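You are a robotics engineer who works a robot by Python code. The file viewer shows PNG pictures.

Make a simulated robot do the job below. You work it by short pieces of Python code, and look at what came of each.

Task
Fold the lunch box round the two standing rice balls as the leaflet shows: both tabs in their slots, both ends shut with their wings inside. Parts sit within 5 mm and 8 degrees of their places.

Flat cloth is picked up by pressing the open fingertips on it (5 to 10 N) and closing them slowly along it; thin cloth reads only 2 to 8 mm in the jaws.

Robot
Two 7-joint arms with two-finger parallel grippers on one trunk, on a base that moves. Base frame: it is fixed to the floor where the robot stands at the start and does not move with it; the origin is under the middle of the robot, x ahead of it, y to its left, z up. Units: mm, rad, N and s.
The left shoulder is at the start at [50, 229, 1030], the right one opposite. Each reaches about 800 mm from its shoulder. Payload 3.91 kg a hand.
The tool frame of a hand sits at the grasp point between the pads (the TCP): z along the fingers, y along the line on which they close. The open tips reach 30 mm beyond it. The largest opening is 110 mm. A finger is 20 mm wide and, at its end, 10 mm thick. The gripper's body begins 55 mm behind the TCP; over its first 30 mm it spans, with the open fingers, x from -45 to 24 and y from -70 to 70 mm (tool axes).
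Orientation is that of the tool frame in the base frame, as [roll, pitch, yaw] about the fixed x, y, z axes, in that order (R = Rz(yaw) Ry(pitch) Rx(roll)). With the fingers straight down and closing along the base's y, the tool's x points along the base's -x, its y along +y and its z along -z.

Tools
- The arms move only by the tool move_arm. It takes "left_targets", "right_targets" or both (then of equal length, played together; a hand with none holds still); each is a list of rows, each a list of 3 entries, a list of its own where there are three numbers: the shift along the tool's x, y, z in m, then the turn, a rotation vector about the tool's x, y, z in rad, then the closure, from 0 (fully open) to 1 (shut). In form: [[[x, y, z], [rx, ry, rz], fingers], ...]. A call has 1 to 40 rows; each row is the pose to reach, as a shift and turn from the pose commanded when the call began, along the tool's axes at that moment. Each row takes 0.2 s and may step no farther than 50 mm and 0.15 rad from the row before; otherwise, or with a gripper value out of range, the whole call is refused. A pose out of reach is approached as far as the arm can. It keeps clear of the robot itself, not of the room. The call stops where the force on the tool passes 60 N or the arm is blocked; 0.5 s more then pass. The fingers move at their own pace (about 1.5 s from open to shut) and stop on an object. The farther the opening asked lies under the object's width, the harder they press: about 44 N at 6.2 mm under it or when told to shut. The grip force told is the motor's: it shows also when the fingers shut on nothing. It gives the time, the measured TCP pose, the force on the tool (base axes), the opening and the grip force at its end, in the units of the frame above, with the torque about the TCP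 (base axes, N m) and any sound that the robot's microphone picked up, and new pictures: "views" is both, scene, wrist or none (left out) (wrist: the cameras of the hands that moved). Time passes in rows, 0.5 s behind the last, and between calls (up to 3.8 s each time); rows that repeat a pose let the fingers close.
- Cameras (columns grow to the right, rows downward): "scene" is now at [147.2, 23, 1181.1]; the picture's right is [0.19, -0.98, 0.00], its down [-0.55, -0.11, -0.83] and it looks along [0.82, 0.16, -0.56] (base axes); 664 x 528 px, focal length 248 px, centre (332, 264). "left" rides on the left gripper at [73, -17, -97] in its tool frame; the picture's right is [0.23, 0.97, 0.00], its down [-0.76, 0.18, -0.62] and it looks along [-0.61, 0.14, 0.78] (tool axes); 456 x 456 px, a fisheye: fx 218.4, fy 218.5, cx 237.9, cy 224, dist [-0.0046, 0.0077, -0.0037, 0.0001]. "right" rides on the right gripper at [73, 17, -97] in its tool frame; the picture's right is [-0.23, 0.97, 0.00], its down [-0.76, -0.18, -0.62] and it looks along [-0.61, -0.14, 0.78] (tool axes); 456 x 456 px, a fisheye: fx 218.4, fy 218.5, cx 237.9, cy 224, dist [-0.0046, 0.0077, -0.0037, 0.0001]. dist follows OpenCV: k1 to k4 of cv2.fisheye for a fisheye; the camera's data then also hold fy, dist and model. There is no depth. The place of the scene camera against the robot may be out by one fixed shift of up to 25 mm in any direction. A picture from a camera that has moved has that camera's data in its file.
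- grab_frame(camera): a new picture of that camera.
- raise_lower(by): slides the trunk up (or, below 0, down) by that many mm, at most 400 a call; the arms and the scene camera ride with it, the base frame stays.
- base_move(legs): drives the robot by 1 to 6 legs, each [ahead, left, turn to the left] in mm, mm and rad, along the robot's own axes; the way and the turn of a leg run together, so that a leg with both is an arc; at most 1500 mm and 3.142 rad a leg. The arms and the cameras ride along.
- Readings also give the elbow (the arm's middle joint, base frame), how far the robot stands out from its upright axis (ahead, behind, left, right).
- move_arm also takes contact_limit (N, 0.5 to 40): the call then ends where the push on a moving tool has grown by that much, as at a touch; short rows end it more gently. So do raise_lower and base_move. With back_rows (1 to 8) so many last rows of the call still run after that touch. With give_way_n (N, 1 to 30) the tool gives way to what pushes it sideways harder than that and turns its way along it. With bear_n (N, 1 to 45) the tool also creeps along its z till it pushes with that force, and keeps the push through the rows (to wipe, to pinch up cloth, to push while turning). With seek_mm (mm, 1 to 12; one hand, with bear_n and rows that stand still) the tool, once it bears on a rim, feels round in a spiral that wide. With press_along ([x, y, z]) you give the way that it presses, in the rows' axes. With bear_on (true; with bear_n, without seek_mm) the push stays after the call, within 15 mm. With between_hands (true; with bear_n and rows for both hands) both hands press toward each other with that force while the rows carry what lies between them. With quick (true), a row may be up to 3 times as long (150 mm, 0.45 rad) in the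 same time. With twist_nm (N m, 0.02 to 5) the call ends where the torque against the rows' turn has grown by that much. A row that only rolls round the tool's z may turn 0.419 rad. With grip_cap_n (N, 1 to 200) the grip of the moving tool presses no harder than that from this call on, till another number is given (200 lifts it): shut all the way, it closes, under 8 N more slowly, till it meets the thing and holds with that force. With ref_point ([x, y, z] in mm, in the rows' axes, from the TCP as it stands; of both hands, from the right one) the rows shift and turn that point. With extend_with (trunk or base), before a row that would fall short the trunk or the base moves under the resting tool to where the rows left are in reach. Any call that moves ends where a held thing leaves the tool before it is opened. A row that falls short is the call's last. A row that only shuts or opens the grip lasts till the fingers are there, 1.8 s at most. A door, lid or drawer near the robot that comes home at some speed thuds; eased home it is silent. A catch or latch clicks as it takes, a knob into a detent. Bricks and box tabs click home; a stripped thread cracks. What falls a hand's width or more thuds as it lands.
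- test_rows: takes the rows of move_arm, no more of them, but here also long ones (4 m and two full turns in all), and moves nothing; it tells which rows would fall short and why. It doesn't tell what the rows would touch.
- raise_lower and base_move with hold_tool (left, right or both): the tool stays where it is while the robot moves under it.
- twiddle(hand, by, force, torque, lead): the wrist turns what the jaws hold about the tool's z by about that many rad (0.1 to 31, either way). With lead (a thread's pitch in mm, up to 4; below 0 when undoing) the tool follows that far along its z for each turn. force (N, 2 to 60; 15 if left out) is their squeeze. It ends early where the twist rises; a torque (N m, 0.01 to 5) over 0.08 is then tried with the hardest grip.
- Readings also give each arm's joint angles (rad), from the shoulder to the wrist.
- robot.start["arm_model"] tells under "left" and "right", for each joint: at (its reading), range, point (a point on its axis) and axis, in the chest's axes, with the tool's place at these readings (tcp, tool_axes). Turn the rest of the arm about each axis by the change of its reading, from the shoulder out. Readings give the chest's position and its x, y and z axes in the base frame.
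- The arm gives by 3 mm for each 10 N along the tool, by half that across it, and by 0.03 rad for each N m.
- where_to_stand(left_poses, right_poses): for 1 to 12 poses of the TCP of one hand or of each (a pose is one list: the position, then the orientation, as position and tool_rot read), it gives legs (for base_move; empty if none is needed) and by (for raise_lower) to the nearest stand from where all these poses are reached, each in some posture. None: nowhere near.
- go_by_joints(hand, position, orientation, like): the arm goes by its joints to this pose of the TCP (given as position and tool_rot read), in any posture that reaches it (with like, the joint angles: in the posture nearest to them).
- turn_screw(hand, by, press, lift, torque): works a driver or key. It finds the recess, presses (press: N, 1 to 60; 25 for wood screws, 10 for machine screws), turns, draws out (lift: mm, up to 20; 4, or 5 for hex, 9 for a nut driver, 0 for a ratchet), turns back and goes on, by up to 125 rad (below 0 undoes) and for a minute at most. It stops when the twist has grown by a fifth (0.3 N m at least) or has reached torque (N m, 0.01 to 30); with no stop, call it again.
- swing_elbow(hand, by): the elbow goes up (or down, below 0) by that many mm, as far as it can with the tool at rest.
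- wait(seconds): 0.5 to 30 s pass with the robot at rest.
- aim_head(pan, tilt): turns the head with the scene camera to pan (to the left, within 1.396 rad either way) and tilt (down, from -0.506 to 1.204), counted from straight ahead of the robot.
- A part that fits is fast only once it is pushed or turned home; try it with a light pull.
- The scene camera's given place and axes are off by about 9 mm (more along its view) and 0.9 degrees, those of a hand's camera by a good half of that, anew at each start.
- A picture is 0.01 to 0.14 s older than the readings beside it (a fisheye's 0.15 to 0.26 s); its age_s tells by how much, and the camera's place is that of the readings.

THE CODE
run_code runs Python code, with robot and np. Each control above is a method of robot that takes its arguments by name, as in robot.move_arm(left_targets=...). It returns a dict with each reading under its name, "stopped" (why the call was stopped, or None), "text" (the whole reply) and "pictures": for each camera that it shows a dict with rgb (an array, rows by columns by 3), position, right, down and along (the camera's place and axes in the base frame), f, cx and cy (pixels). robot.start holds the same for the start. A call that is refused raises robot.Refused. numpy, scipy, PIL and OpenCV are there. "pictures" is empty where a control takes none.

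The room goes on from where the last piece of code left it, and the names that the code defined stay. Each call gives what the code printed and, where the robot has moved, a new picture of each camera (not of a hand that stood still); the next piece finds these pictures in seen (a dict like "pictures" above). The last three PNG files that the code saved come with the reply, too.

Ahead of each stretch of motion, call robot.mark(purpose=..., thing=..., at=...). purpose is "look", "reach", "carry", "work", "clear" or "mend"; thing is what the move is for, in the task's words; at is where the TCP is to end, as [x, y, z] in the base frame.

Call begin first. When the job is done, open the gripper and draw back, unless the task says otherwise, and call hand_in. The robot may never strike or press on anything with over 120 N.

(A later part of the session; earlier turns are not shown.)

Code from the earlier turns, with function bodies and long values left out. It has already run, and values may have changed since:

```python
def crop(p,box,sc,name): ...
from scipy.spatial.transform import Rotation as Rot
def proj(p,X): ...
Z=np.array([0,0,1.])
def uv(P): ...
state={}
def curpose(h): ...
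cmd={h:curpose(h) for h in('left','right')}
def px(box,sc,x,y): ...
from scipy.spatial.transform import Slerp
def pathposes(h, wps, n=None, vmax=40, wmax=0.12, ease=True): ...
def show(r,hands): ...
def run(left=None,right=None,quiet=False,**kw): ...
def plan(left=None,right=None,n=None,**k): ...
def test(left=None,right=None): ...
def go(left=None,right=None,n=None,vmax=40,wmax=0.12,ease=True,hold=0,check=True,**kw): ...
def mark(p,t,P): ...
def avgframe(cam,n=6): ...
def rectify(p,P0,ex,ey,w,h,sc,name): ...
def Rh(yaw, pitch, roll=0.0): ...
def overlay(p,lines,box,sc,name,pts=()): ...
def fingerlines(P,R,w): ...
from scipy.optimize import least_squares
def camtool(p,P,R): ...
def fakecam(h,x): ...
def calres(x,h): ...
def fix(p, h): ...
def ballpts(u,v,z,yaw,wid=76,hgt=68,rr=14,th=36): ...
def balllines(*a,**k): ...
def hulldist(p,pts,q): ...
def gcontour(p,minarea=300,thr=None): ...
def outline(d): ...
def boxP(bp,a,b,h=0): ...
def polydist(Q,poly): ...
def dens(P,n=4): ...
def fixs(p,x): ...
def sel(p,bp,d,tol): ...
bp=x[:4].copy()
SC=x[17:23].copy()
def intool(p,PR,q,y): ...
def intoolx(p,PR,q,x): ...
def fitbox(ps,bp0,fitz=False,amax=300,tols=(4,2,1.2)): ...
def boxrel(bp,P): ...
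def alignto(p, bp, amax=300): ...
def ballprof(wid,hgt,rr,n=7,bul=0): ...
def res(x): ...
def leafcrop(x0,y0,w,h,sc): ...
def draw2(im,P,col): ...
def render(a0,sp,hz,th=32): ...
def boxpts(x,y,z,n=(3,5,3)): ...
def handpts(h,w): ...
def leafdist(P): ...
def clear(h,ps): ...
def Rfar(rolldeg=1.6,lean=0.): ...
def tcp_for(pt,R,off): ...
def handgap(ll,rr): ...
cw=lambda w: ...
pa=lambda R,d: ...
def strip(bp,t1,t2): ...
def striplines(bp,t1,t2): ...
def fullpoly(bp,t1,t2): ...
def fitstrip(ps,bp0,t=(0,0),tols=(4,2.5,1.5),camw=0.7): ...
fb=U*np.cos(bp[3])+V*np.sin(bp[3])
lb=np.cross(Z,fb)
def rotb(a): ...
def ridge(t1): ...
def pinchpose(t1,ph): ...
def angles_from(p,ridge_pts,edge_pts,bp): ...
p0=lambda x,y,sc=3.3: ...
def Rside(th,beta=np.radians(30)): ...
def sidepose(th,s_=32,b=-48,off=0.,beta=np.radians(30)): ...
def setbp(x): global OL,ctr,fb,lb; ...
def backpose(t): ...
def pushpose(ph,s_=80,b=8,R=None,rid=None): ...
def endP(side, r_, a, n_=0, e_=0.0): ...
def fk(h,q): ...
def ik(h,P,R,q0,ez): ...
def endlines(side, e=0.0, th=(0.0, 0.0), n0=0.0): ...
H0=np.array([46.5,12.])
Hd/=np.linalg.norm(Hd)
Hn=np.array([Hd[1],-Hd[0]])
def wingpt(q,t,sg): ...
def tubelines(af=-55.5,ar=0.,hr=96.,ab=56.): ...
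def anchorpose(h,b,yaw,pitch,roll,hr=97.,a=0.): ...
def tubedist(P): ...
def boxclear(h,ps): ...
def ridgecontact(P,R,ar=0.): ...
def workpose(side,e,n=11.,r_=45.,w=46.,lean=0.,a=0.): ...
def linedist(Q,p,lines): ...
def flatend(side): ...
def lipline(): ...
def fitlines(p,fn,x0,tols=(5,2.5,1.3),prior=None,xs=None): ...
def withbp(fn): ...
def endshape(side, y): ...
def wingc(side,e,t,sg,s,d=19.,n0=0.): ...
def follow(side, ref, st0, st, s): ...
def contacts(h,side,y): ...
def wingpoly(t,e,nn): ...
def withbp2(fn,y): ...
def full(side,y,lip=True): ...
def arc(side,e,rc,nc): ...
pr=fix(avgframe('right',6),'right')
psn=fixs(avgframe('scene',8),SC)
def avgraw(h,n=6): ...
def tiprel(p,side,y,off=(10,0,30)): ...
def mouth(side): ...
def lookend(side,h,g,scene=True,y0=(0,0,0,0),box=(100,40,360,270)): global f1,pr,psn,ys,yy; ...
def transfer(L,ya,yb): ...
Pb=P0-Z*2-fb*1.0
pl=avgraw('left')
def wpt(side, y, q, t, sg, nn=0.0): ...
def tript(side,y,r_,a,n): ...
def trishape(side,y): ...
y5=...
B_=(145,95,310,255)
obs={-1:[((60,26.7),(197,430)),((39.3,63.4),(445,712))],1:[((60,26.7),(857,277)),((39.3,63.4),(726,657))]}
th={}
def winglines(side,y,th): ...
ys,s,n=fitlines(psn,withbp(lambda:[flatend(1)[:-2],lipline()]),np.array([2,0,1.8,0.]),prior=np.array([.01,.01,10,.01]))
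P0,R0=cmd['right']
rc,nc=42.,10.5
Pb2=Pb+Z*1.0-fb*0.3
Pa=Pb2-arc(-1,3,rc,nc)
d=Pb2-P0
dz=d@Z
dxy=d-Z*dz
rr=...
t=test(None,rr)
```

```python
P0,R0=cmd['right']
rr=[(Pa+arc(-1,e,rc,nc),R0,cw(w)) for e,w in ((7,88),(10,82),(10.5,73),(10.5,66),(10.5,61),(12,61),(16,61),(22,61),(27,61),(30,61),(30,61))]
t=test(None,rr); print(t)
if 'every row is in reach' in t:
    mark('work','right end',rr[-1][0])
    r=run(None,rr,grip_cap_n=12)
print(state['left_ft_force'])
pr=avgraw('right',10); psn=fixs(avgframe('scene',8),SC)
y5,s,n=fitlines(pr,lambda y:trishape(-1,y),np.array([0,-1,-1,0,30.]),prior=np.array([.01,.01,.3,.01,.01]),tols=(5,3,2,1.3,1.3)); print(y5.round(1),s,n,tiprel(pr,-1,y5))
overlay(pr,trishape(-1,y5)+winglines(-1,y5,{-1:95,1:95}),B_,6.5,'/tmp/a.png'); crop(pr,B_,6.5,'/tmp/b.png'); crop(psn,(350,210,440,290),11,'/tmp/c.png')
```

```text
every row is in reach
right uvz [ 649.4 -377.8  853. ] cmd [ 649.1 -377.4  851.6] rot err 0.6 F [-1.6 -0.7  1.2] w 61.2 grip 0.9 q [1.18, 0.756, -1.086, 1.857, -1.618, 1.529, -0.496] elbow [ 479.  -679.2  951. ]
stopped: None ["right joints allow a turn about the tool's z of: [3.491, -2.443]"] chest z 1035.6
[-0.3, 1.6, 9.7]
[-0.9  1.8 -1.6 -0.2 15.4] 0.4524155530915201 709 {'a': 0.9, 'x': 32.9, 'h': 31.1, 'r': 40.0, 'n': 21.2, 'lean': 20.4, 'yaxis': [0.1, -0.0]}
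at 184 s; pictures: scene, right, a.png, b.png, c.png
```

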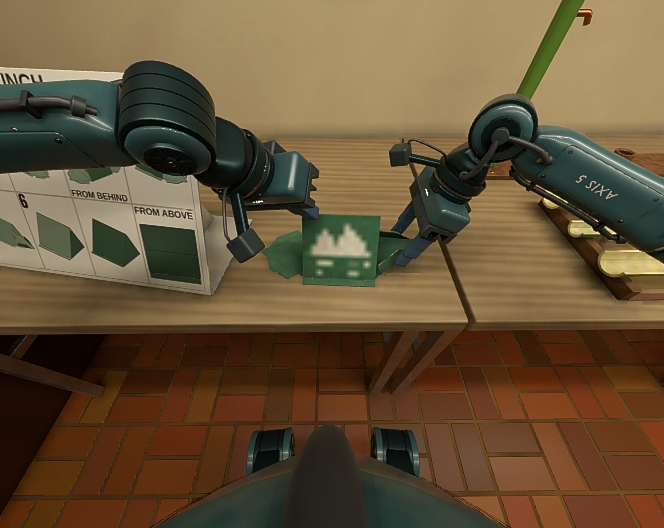

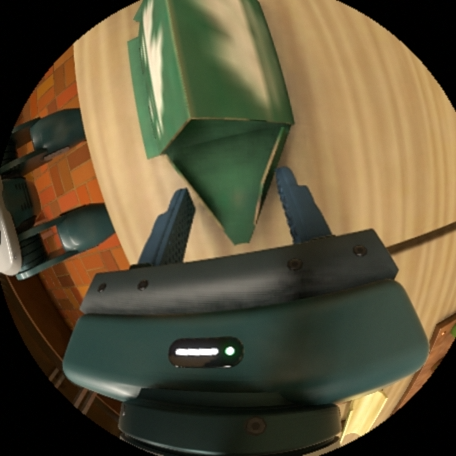

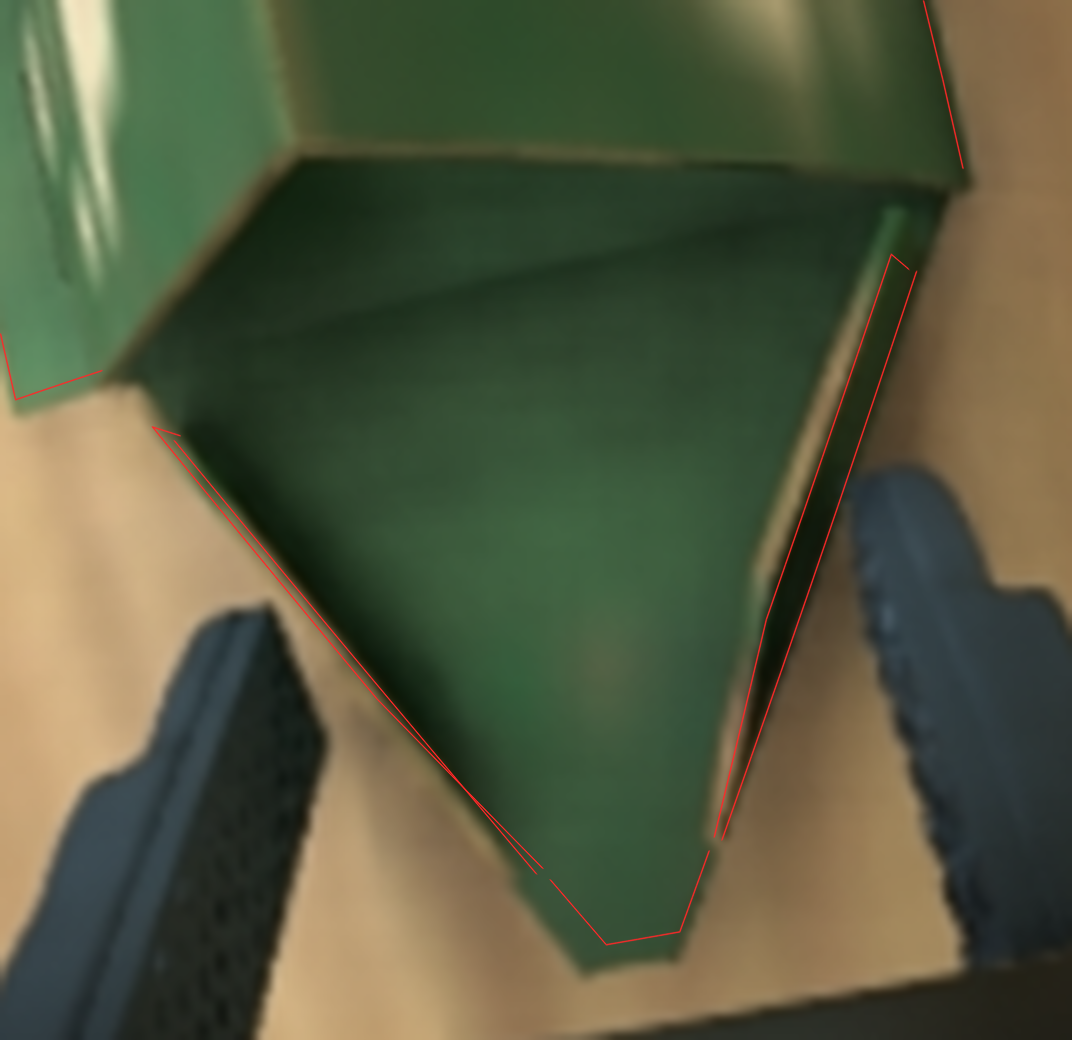

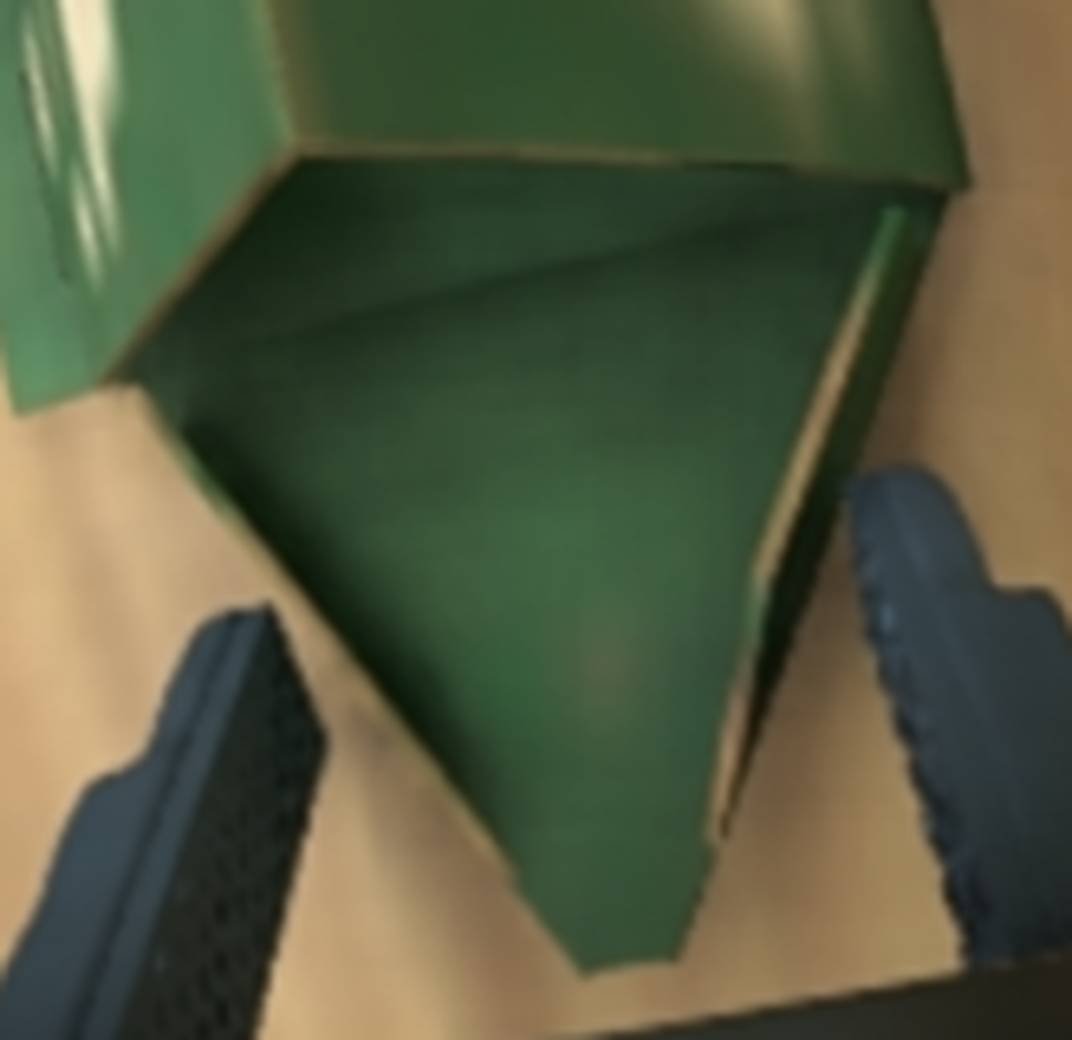

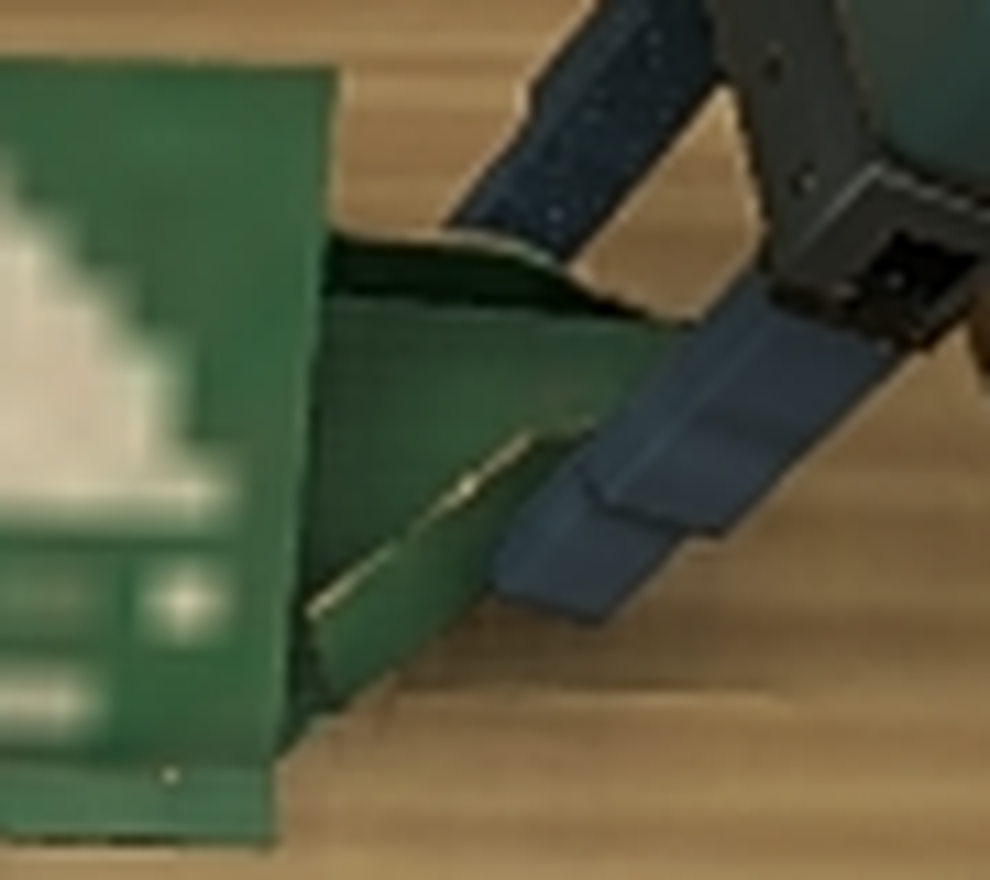

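```python
def ptfit(p,side,box,sc,tri_=(),fixed=(),wings=(),x0=(0,0,0,0,30,95,95),dims_free=False):
    def model(y):
        out=[tript(side,y,*q) for q,u in tri_]+[withbp2(lambda:boxP(bp,*q),y) for q,u in fixed]+[wpt(side,y,q,y[5] if sg<0 else y[6],sg) for sg,q,u in wings]
        return proj(p,np.array(out))
    U_=np.array([px(box,sc,*o_[-1]) for o_ in list(tri_)+list(fixed)+list(wings)])
    f=least_squares(lambda y:np.r_[(model(y)-U_).ravel(),0.05*(y[:4]-np.array(x0[:4])),1e-3*(y[4:]-np.array(x0[4:]))],np.array(x0,float)+0.01)
    print(f.x.round(1),'res',f.fun[:-7].reshape(-1,2).round(1).tolist(),tiprel(p,side,f.x)); return f.x
y6=ptfit(pr,-1,B_,6.5,tri_=[((84.7,-4.4,1),(582,975)),((84.7,4.4,1),(680,958))],fixed=[((-69.5,-61.4,0),(17,413)),((-56.5,-61.4,0),(103,383)),((56.3,-61.4,-0.5),(972,187)),((0,-61.4,95.3),(295,148))],
  wings=[(1,(60,26.7),(897,208)),(1,(39.3,63.4),(760,575)),(1,(10.3,74.6),(716,845)),(-1,(60,26.7),(137,387)),(-1,(10.3,74.6),(510,878))])
def mouthlines(side,y): return withbp2(lambda:[[boxP(bp,-55.3,side*61.4,-1),boxP(bp,0,side*61.4,94.8),boxP(bp,55.3,side*61.4,-1)]],y)
overlay(pr,trishape(-1,y6)+winglines(-1,y6,{-1:y6[5],1:y6[6]})+mouthlines(-1,y6),B_,6.5,'/tmp/a.png')
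ys,s,n=fitlines(psn,withbp(lambda:[flatend(1)[:-2],lipline()]),np.array([2,0,1.8,0.]),prior=np.array([.01,.01,10,.01]))
yS=np.r_[ys,y6[4:]]
overlay(psn,trishape(-1,yS)+winglines(-1,yS,{-1:y6[5],1:y6[6]})+mouthlines(-1,yS)+transfer(fingerlines(*pr['tool'],state['right_width']),y6,ys),(350,210,440,290),11,'/tmp/c.png');
```

```text
[-0.  -0.5  0.5 -0.4 29.7 96.3 95.4] res [[0.3, -0.7], [-1.7, -0.3], [0.0, 0.0], [-0.3, 0.3], [0.8, -0.6], [-0.1, -0.5], [-0.3, 1.2], [0.4, -1.6], [-0.7, 0.8], [0.6, 0.8], [1.1, 1.1]] {'a': 0.1, 'x': 30.6, 'h': 29.0, 'r': 41.0, 'n': 10.0, 'lean': 20.4, 'yaxis': [0.2, -0.0]}
at 184 s; pictures: a.png, c.png
```

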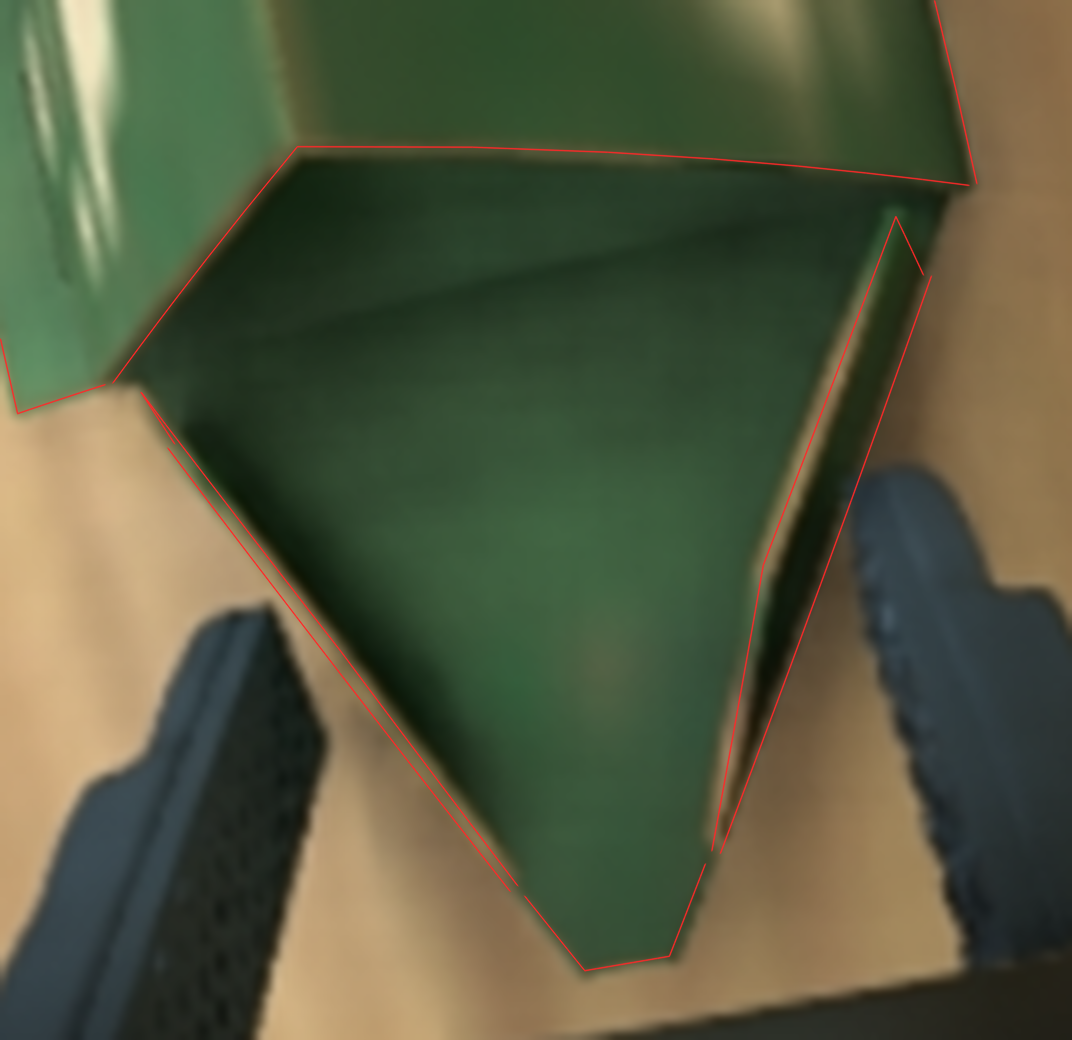

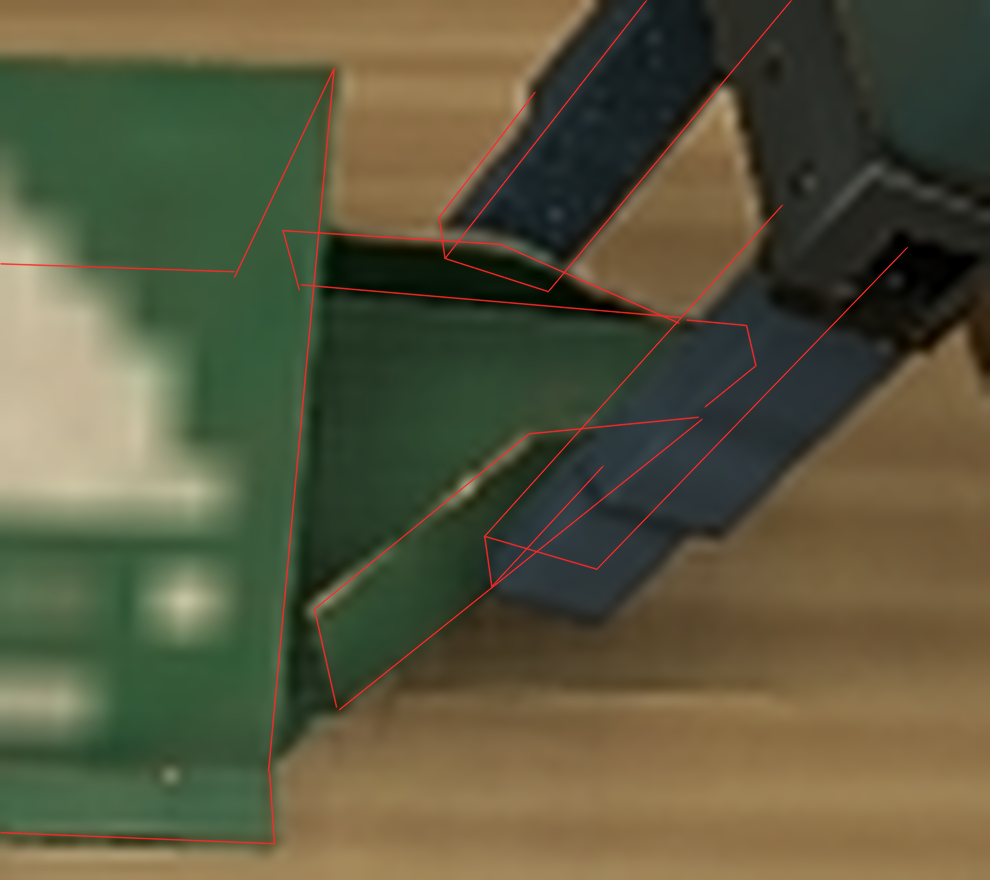

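```python
P0,R0=cmd['right']; C0=P0+R0@np.array([10,0,30]); rc,nc=41.,10.9; e0=29.7
def carry(side,C0,R0,e0,rc,nc,e,dl,dr=0.,dn=0.):
    R=Rot.from_rotvec(fb*side*np.radians(dl)).as_matrix()@R0   # dl>0 brings the wrist toward the box
    return C0-arc(side,e0,rc,nc)+arc(side,e,rc-dr,nc+dn)-R@np.array([10,0,30]),R
rr=[(*carry(-1,C0,R0,e0,rc,nc,e,dl,dr),cw(55.5)) for e,dl,dr in ((29.7,0,0.6),(30,1,1.2),(32,3.5,1.4),(36,7.5,1.4),(41,12,1.4),(46,16.5,1.4),(49.5,19.5,1.4),(50.5,20.4,1.4))]
print(np.array([fb,lb,Z])@rr[-1][1],boxrel(bp,rr[-1][0]+rr[-1][1]@np.array([10,0,30])))
t=test(None,rr); print(t,boxclear('right',rr).round(),handgap([(*curpose('left'),1)]*len(rr),rr).round())
if 'every row is in reach' in t and abs(rr[-1][1][:,2]@lb)<0.05:
    mark('work','right end',rr[-1][0])
    r=run(None,rr,grip_cap_n=8)
print(state['left_ft_force'])
pr=avgraw('right',10); psn=fixs(avgframe('scene',8),SC); pl=avgraw('left')
crop(pr,B_,6.5,'/tmp/b.png'); crop(psn,(350,210,440,290),11,'/tmp/c.png'); crop(pl,(110,30,210,140),9,'/tmp/a.png')
```

```text
[[-0.  1. -0.]
 [ 1.  0.  0.]
 [ 0. -0. -1.]] [ -1.3 -79.7  35.4]
every row is in reach [31. 31. 29. 27. 24. 21. 19. 18.] [68. 65. 59. 50. 44. 38. 35. 33.]
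right uvz [ 651.2 -354.4  864.3] cmd [ 650.1 -354.2  864.7] rot err 0.2 F [-0.4 -0.2  0.3] w 55.5 grip 0.1 q [1.422, 0.543, -1.309, 1.758, -1.658, 1.77, -0.328] elbow [ 526.  -621.3  996.8]
stopped: None ["right joints allow a turn about the tool's z of: [3.316, -2.618]"] chest z 1030.6
[-0.7, 0.3, 9.6]
at 186 s; pictures: scene, right, b.png, c.png, a.png
```

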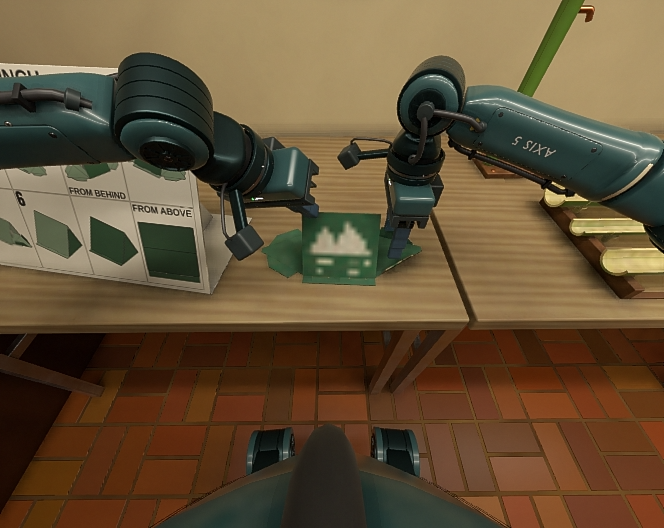

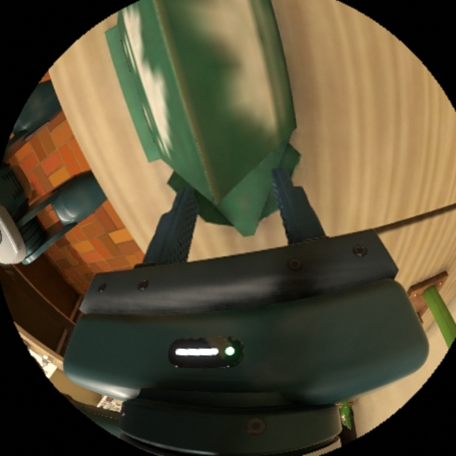

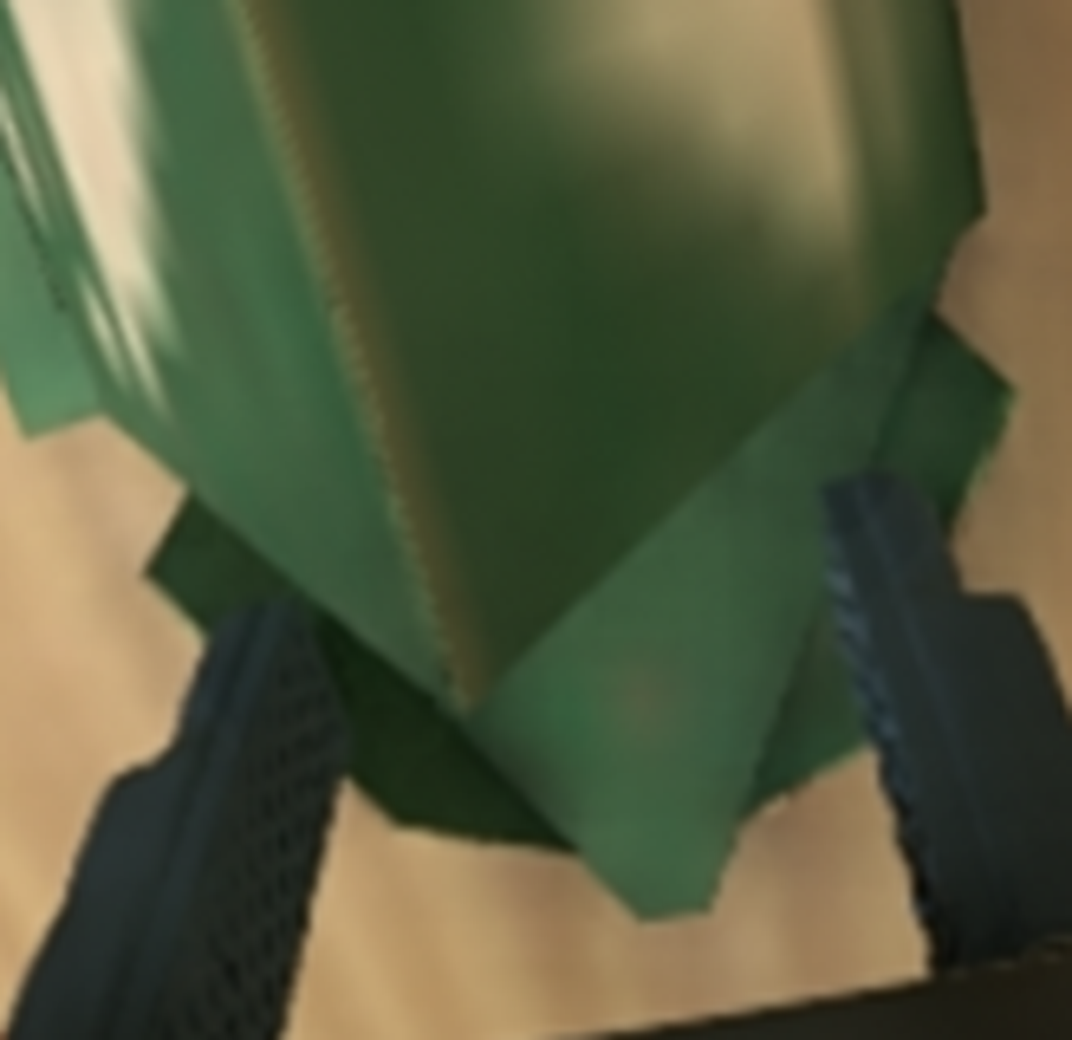

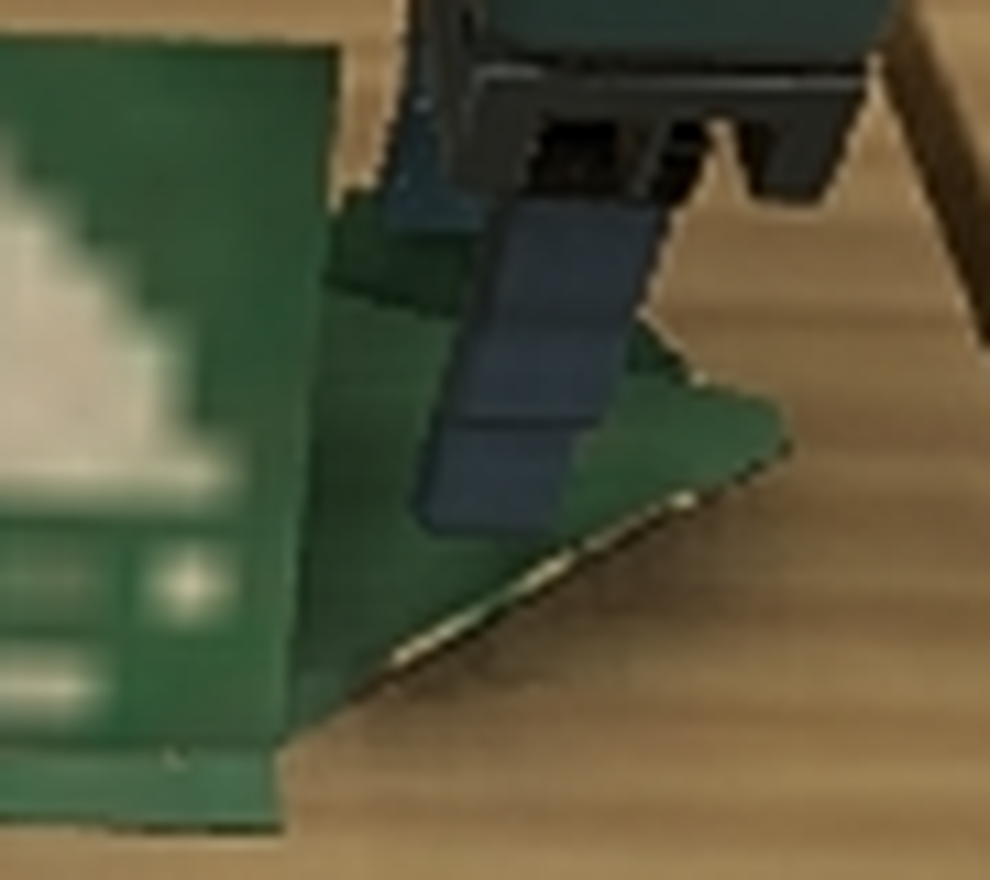

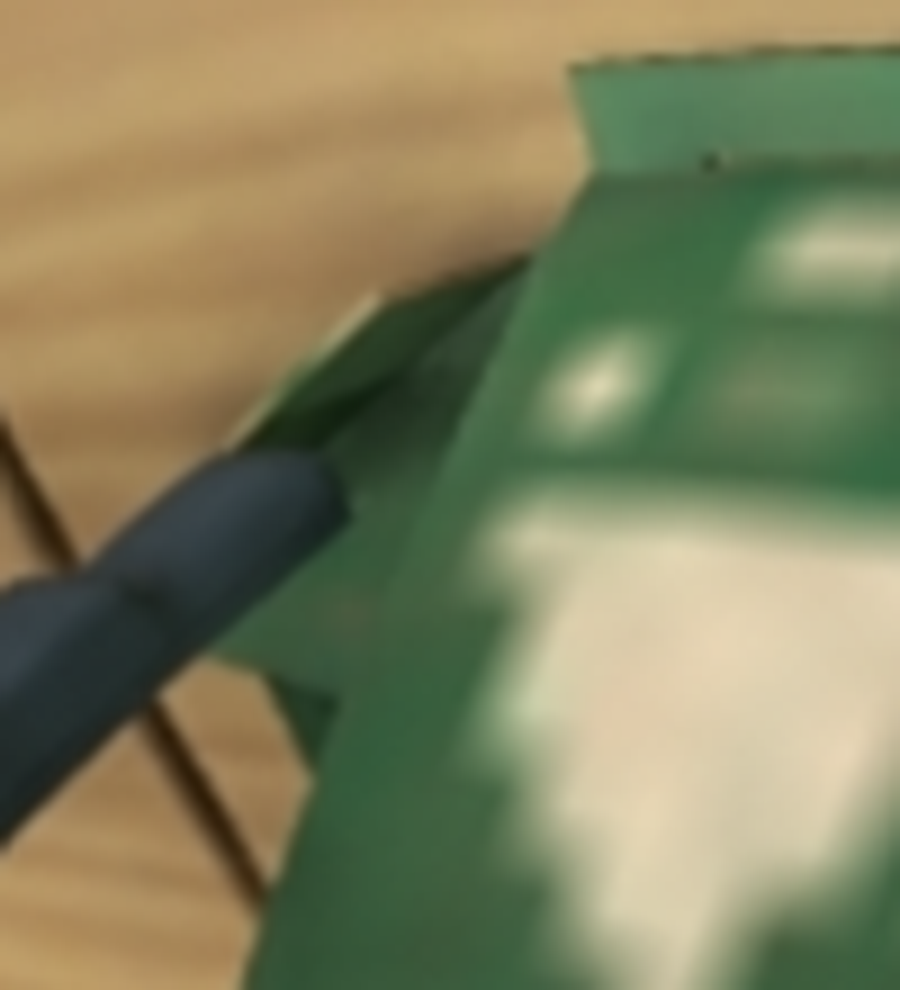

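```python
ys,s,n=fitlines(psn,withbp(lambda:[flatend(1)[:-2],lipline()]),np.array([2,0,1.8,0.]),prior=np.array([.01,.01,10,.01]))
f1,s,n=fitlines(psn,lambda y:[endshape(-1,np.r_[ys[:2],ys[2]+y[3],ys[3],y[:3]])[:-1]],np.array([11,64,64,0.]),prior=np.array([.01,.01,.01,10]),tols=(3,2,1.3)); print('scene',ys.round(1),f1.round(1),round(s,2),n)
yy,s,n=fitlines(pr,lambda y:full(-1,y),np.array([0,0,0,0,11,64,62],float),prior=np.array([.01,.01,.3,.01,.01,.01,.01]),tols=(6,4,2.5,1.3,1.3)); print('hand',yy.round(1),round(s,2),n,tiprel(pr,-1,yy))
overlay(pr,full(-1,yy)+fingerlines(*pr['tool'],state['right_width']),B_,6.5,'/tmp/b.png')
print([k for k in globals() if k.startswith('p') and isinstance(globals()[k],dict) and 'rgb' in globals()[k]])
crop(psn,(0,120,230,300),6,'/tmp/c.png')
```

```text
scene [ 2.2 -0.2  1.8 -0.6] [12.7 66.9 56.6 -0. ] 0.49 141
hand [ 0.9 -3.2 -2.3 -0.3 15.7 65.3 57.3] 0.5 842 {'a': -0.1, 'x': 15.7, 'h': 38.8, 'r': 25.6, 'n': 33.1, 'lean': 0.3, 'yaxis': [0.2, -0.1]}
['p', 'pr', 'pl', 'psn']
at 186 s; pictures: b.png, c.png
```

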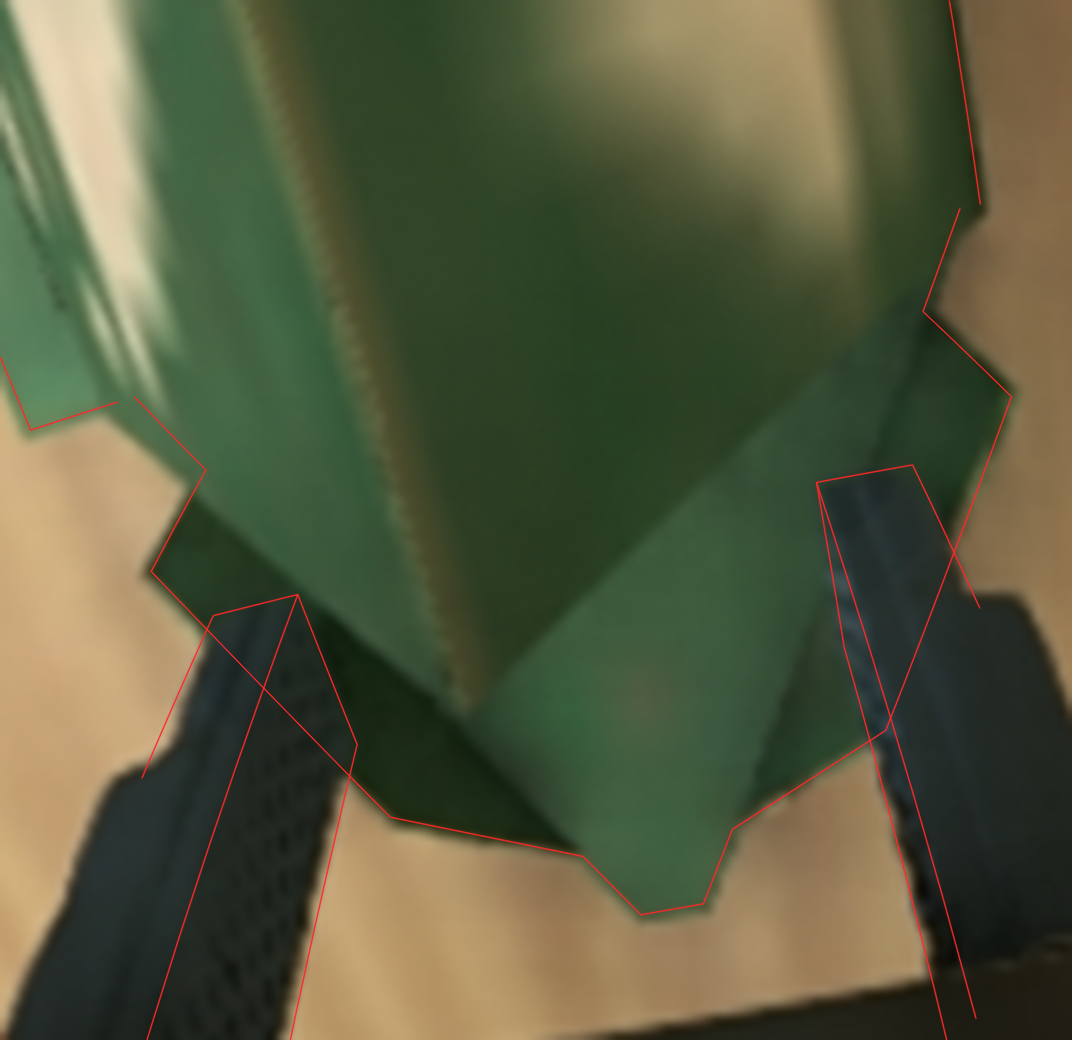

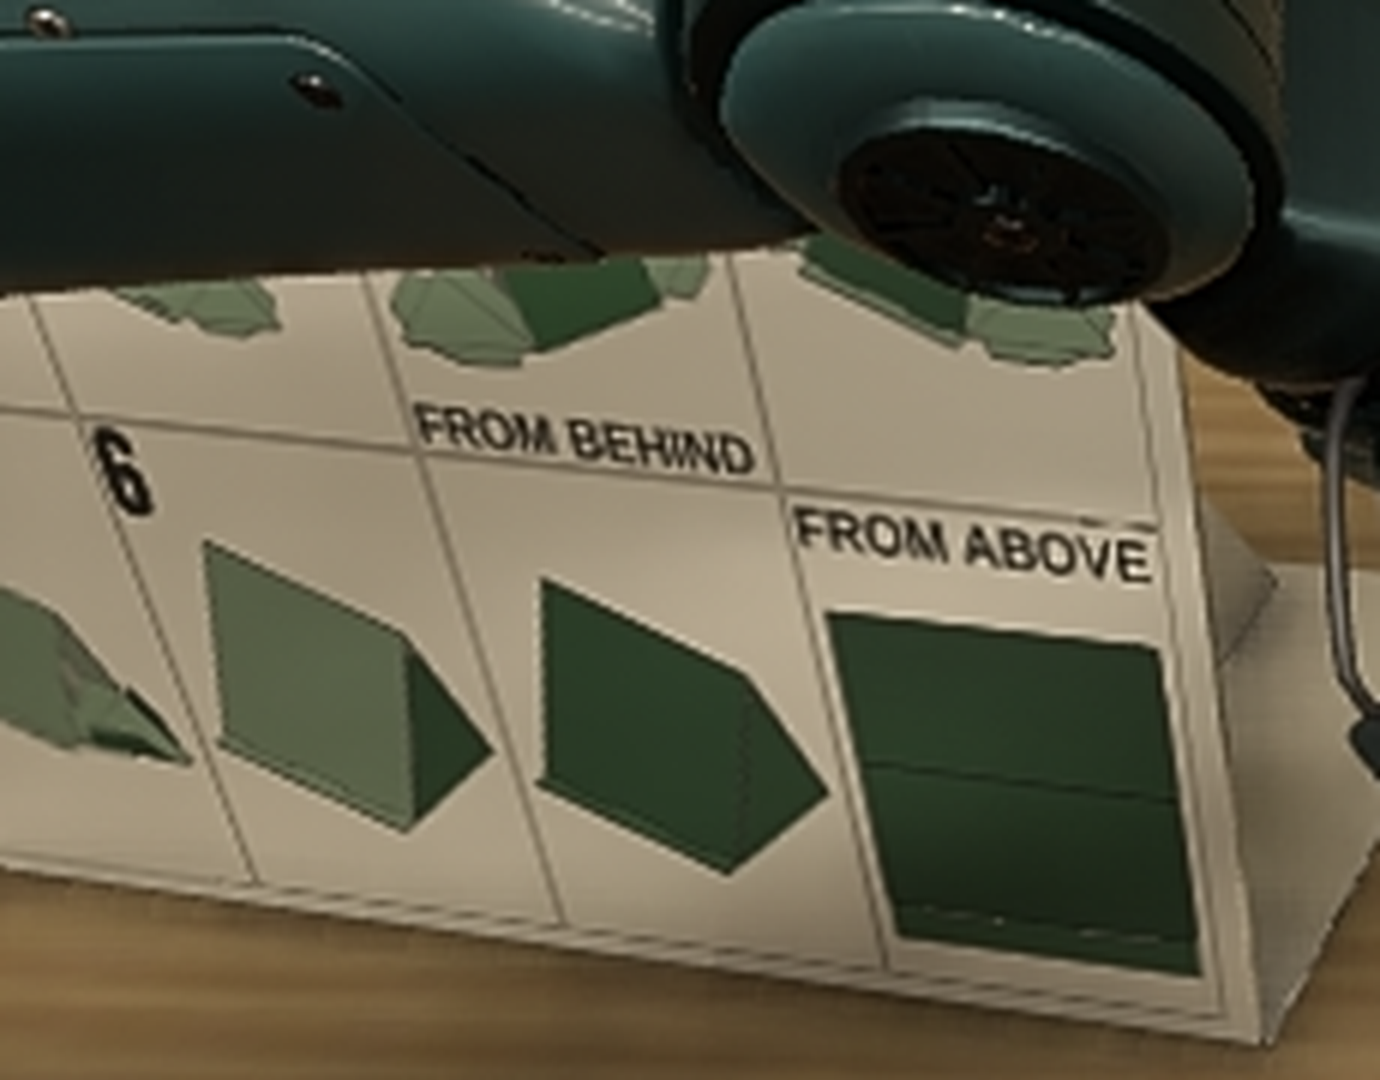

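```python
Pn,Rn=carry(-1,C0,R0,e0,rc,nc,13.5,16.4); P0_,R0_=cmd['right']
d=Pn-P0_; dz=d@Z; dxy=d-Z*dz; S=Slerp([0,1],Rot.from_matrix([R0_,Rn]))
rr=[(P0_,R0_,cw(75))]+[(P0_+dxy*a+Z*dz*b,S(a).as_matrix(),cw(93)) for a,b in ((0.2,0),(0.55,0.1),(0.85,0.4),(1,0.8),(1,1))]
for p_,r_,c in rr: print(boxrel(bp,p_+r_@np.array([10,0,30])),round(110*(1-c)))
t=test(None,rr); print(t,boxclear('right',rr).round())
if 'every row is in reach' in t:
    mark('mend','right end wings',Pn)
    r=run(None,rr,grip_cap_n=200)
lookend(-1,'right',(14,64,60),y0=(0,-1,-1,0))
```

```text
[ -1.3 -79.7  35.4] 75
[ -1.3 -83.8  35.6] 93
[ -1.3 -91.   34. ] 93
[ -1.3 -97.1  28.9] 93
[  -1.3 -100.2   21.7] 93
[  -1.3 -100.2   18.1] 93
every row is in reach [18. 24. 29. 32. 33. 32.]
right uvz [ 649.9 -375.4  846.1] cmd [ 649.2 -376.8  846.6] rot err 0.4 F [ 0.6 -0.5 -1.1] w 92.6 grip 0.1 q [1.361, 0.644, -1.288, 1.805, -1.67, 1.689, -0.389] elbow [ 505.4 -650.9  982.4]
stopped: None ["right joints allow a turn about the tool's z of: [3.491, -2.618]"] chest z 1030.7
hand [ 0.1 -2.6 -1.2 -0.2 14.2 64.1 63.4] 0.44 963 {'a': 0.6, 'x': 36.6, 'h': 20.7, 'r': 40.5, 'n': 11.0, 'lean': 4.3, 'yaxis': [0.1, -0.0]}
at 188 s; pictures: scene, right, b.png, c.png
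```

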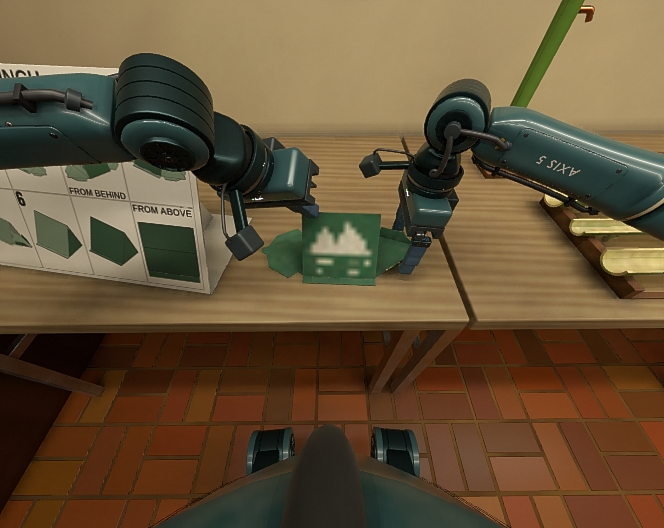

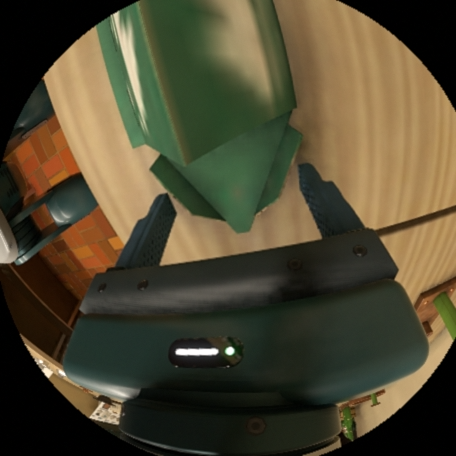

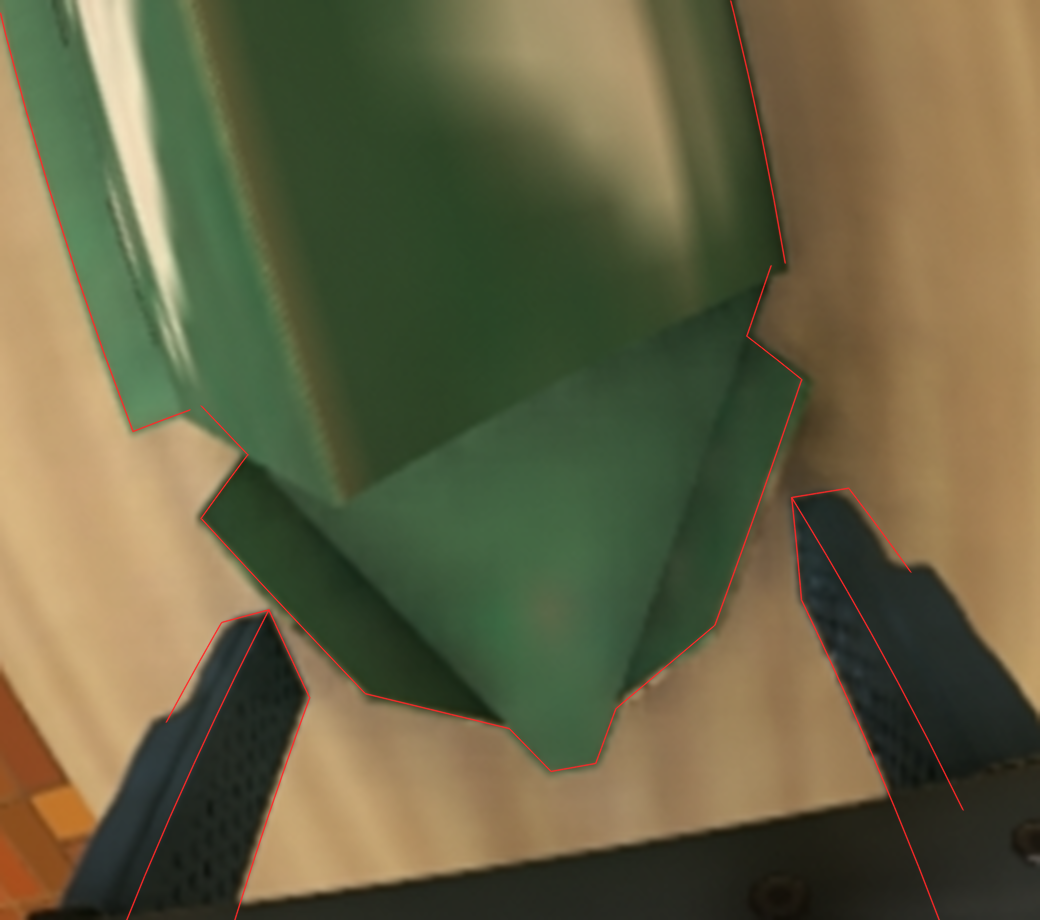

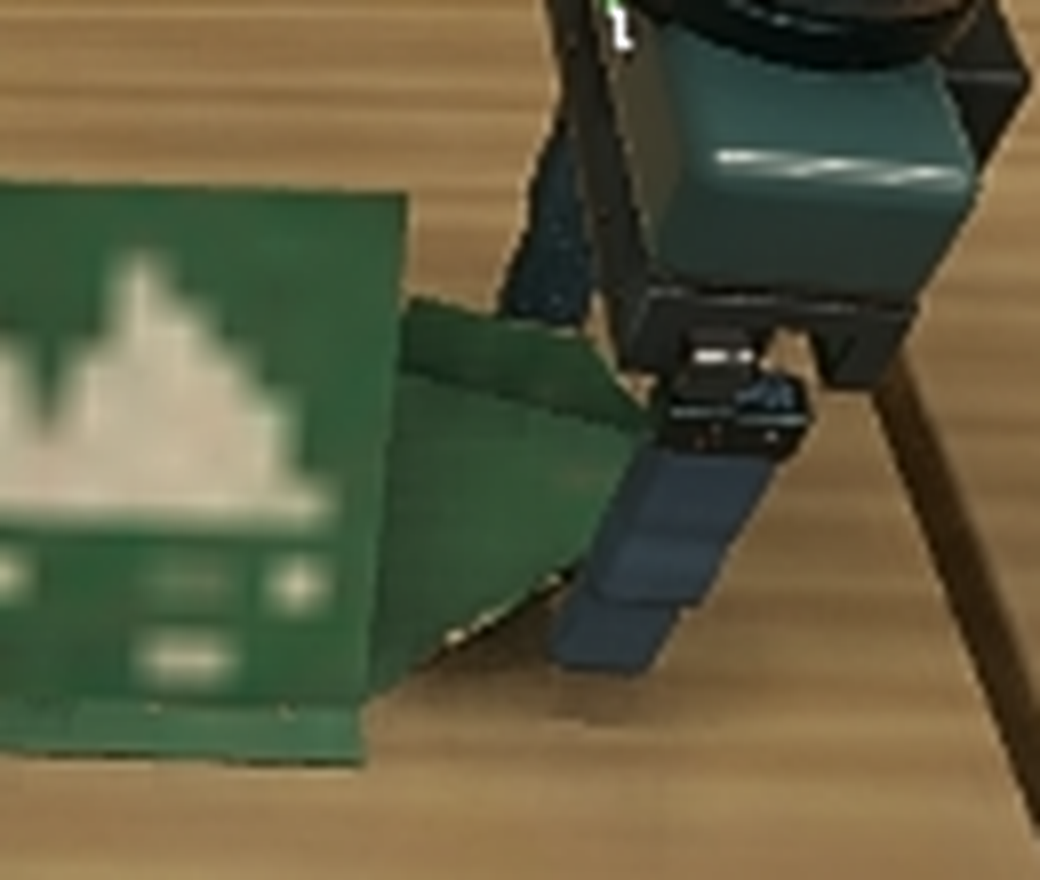

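```python
P0_,R1=cmd['right']; C1=P0_+R1@np.array([10,0,30])-lb*2-Z*0.5-fb*0.3; e1=13.; rc,nc=40.3,11.
rr=[(*carry(-1,C1,R1,e1,rc,nc,e,0,dr),cw(w)) for e,dr,w in ((13,0,83),(13,0,74),(13,0,67),(13,0,62),(15,0,62),(19,0,62),(25,0,62),(30,0,62),(32.5,0.2,62),(33,1.0,55),(33,1.4,55))]
t=test(None,rr); print(t,boxclear('right',rr).round())
if 'every row is in reach' in t:
    mark('work','right end',rr[-1][0])
    r=run(None,rr,grip_cap_n=12)
print(state['left_ft_force'])
pr=avgraw('right',10); psn=fixs(avgframe('scene',8),SC); pl=avgraw('left')
crop(pr,B_,6.5,'/tmp/b.png'); crop(psn,(350,210,440,290),11,'/tmp/c.png'); crop(pl,(110,30,210,140),9,'/tmp/a.png')
```

```text
every row is in reach [34. 34. 34. 34. 34. 33. 31. 30. 30. 29. 29.]
right uvz [ 650.  -368.4  857.5] cmd [ 649.2 -368.7  856.8] rot err 0.5 F [ 0.3 -1.5  0.5] w 53.7 grip 1.0 q [1.381, 0.621, -1.279, 1.805, -1.658, 1.707, -0.365] elbow [ 510.3 -644.2  985.2]
stopped: None ["right joints allow a turn about the tool's z of: [3.316, -2.618]"] chest z 1030.7
[-0.9, 0.7, 8.7]
at 192 s; pictures: scene, right, b.png, c.png, a.png
```

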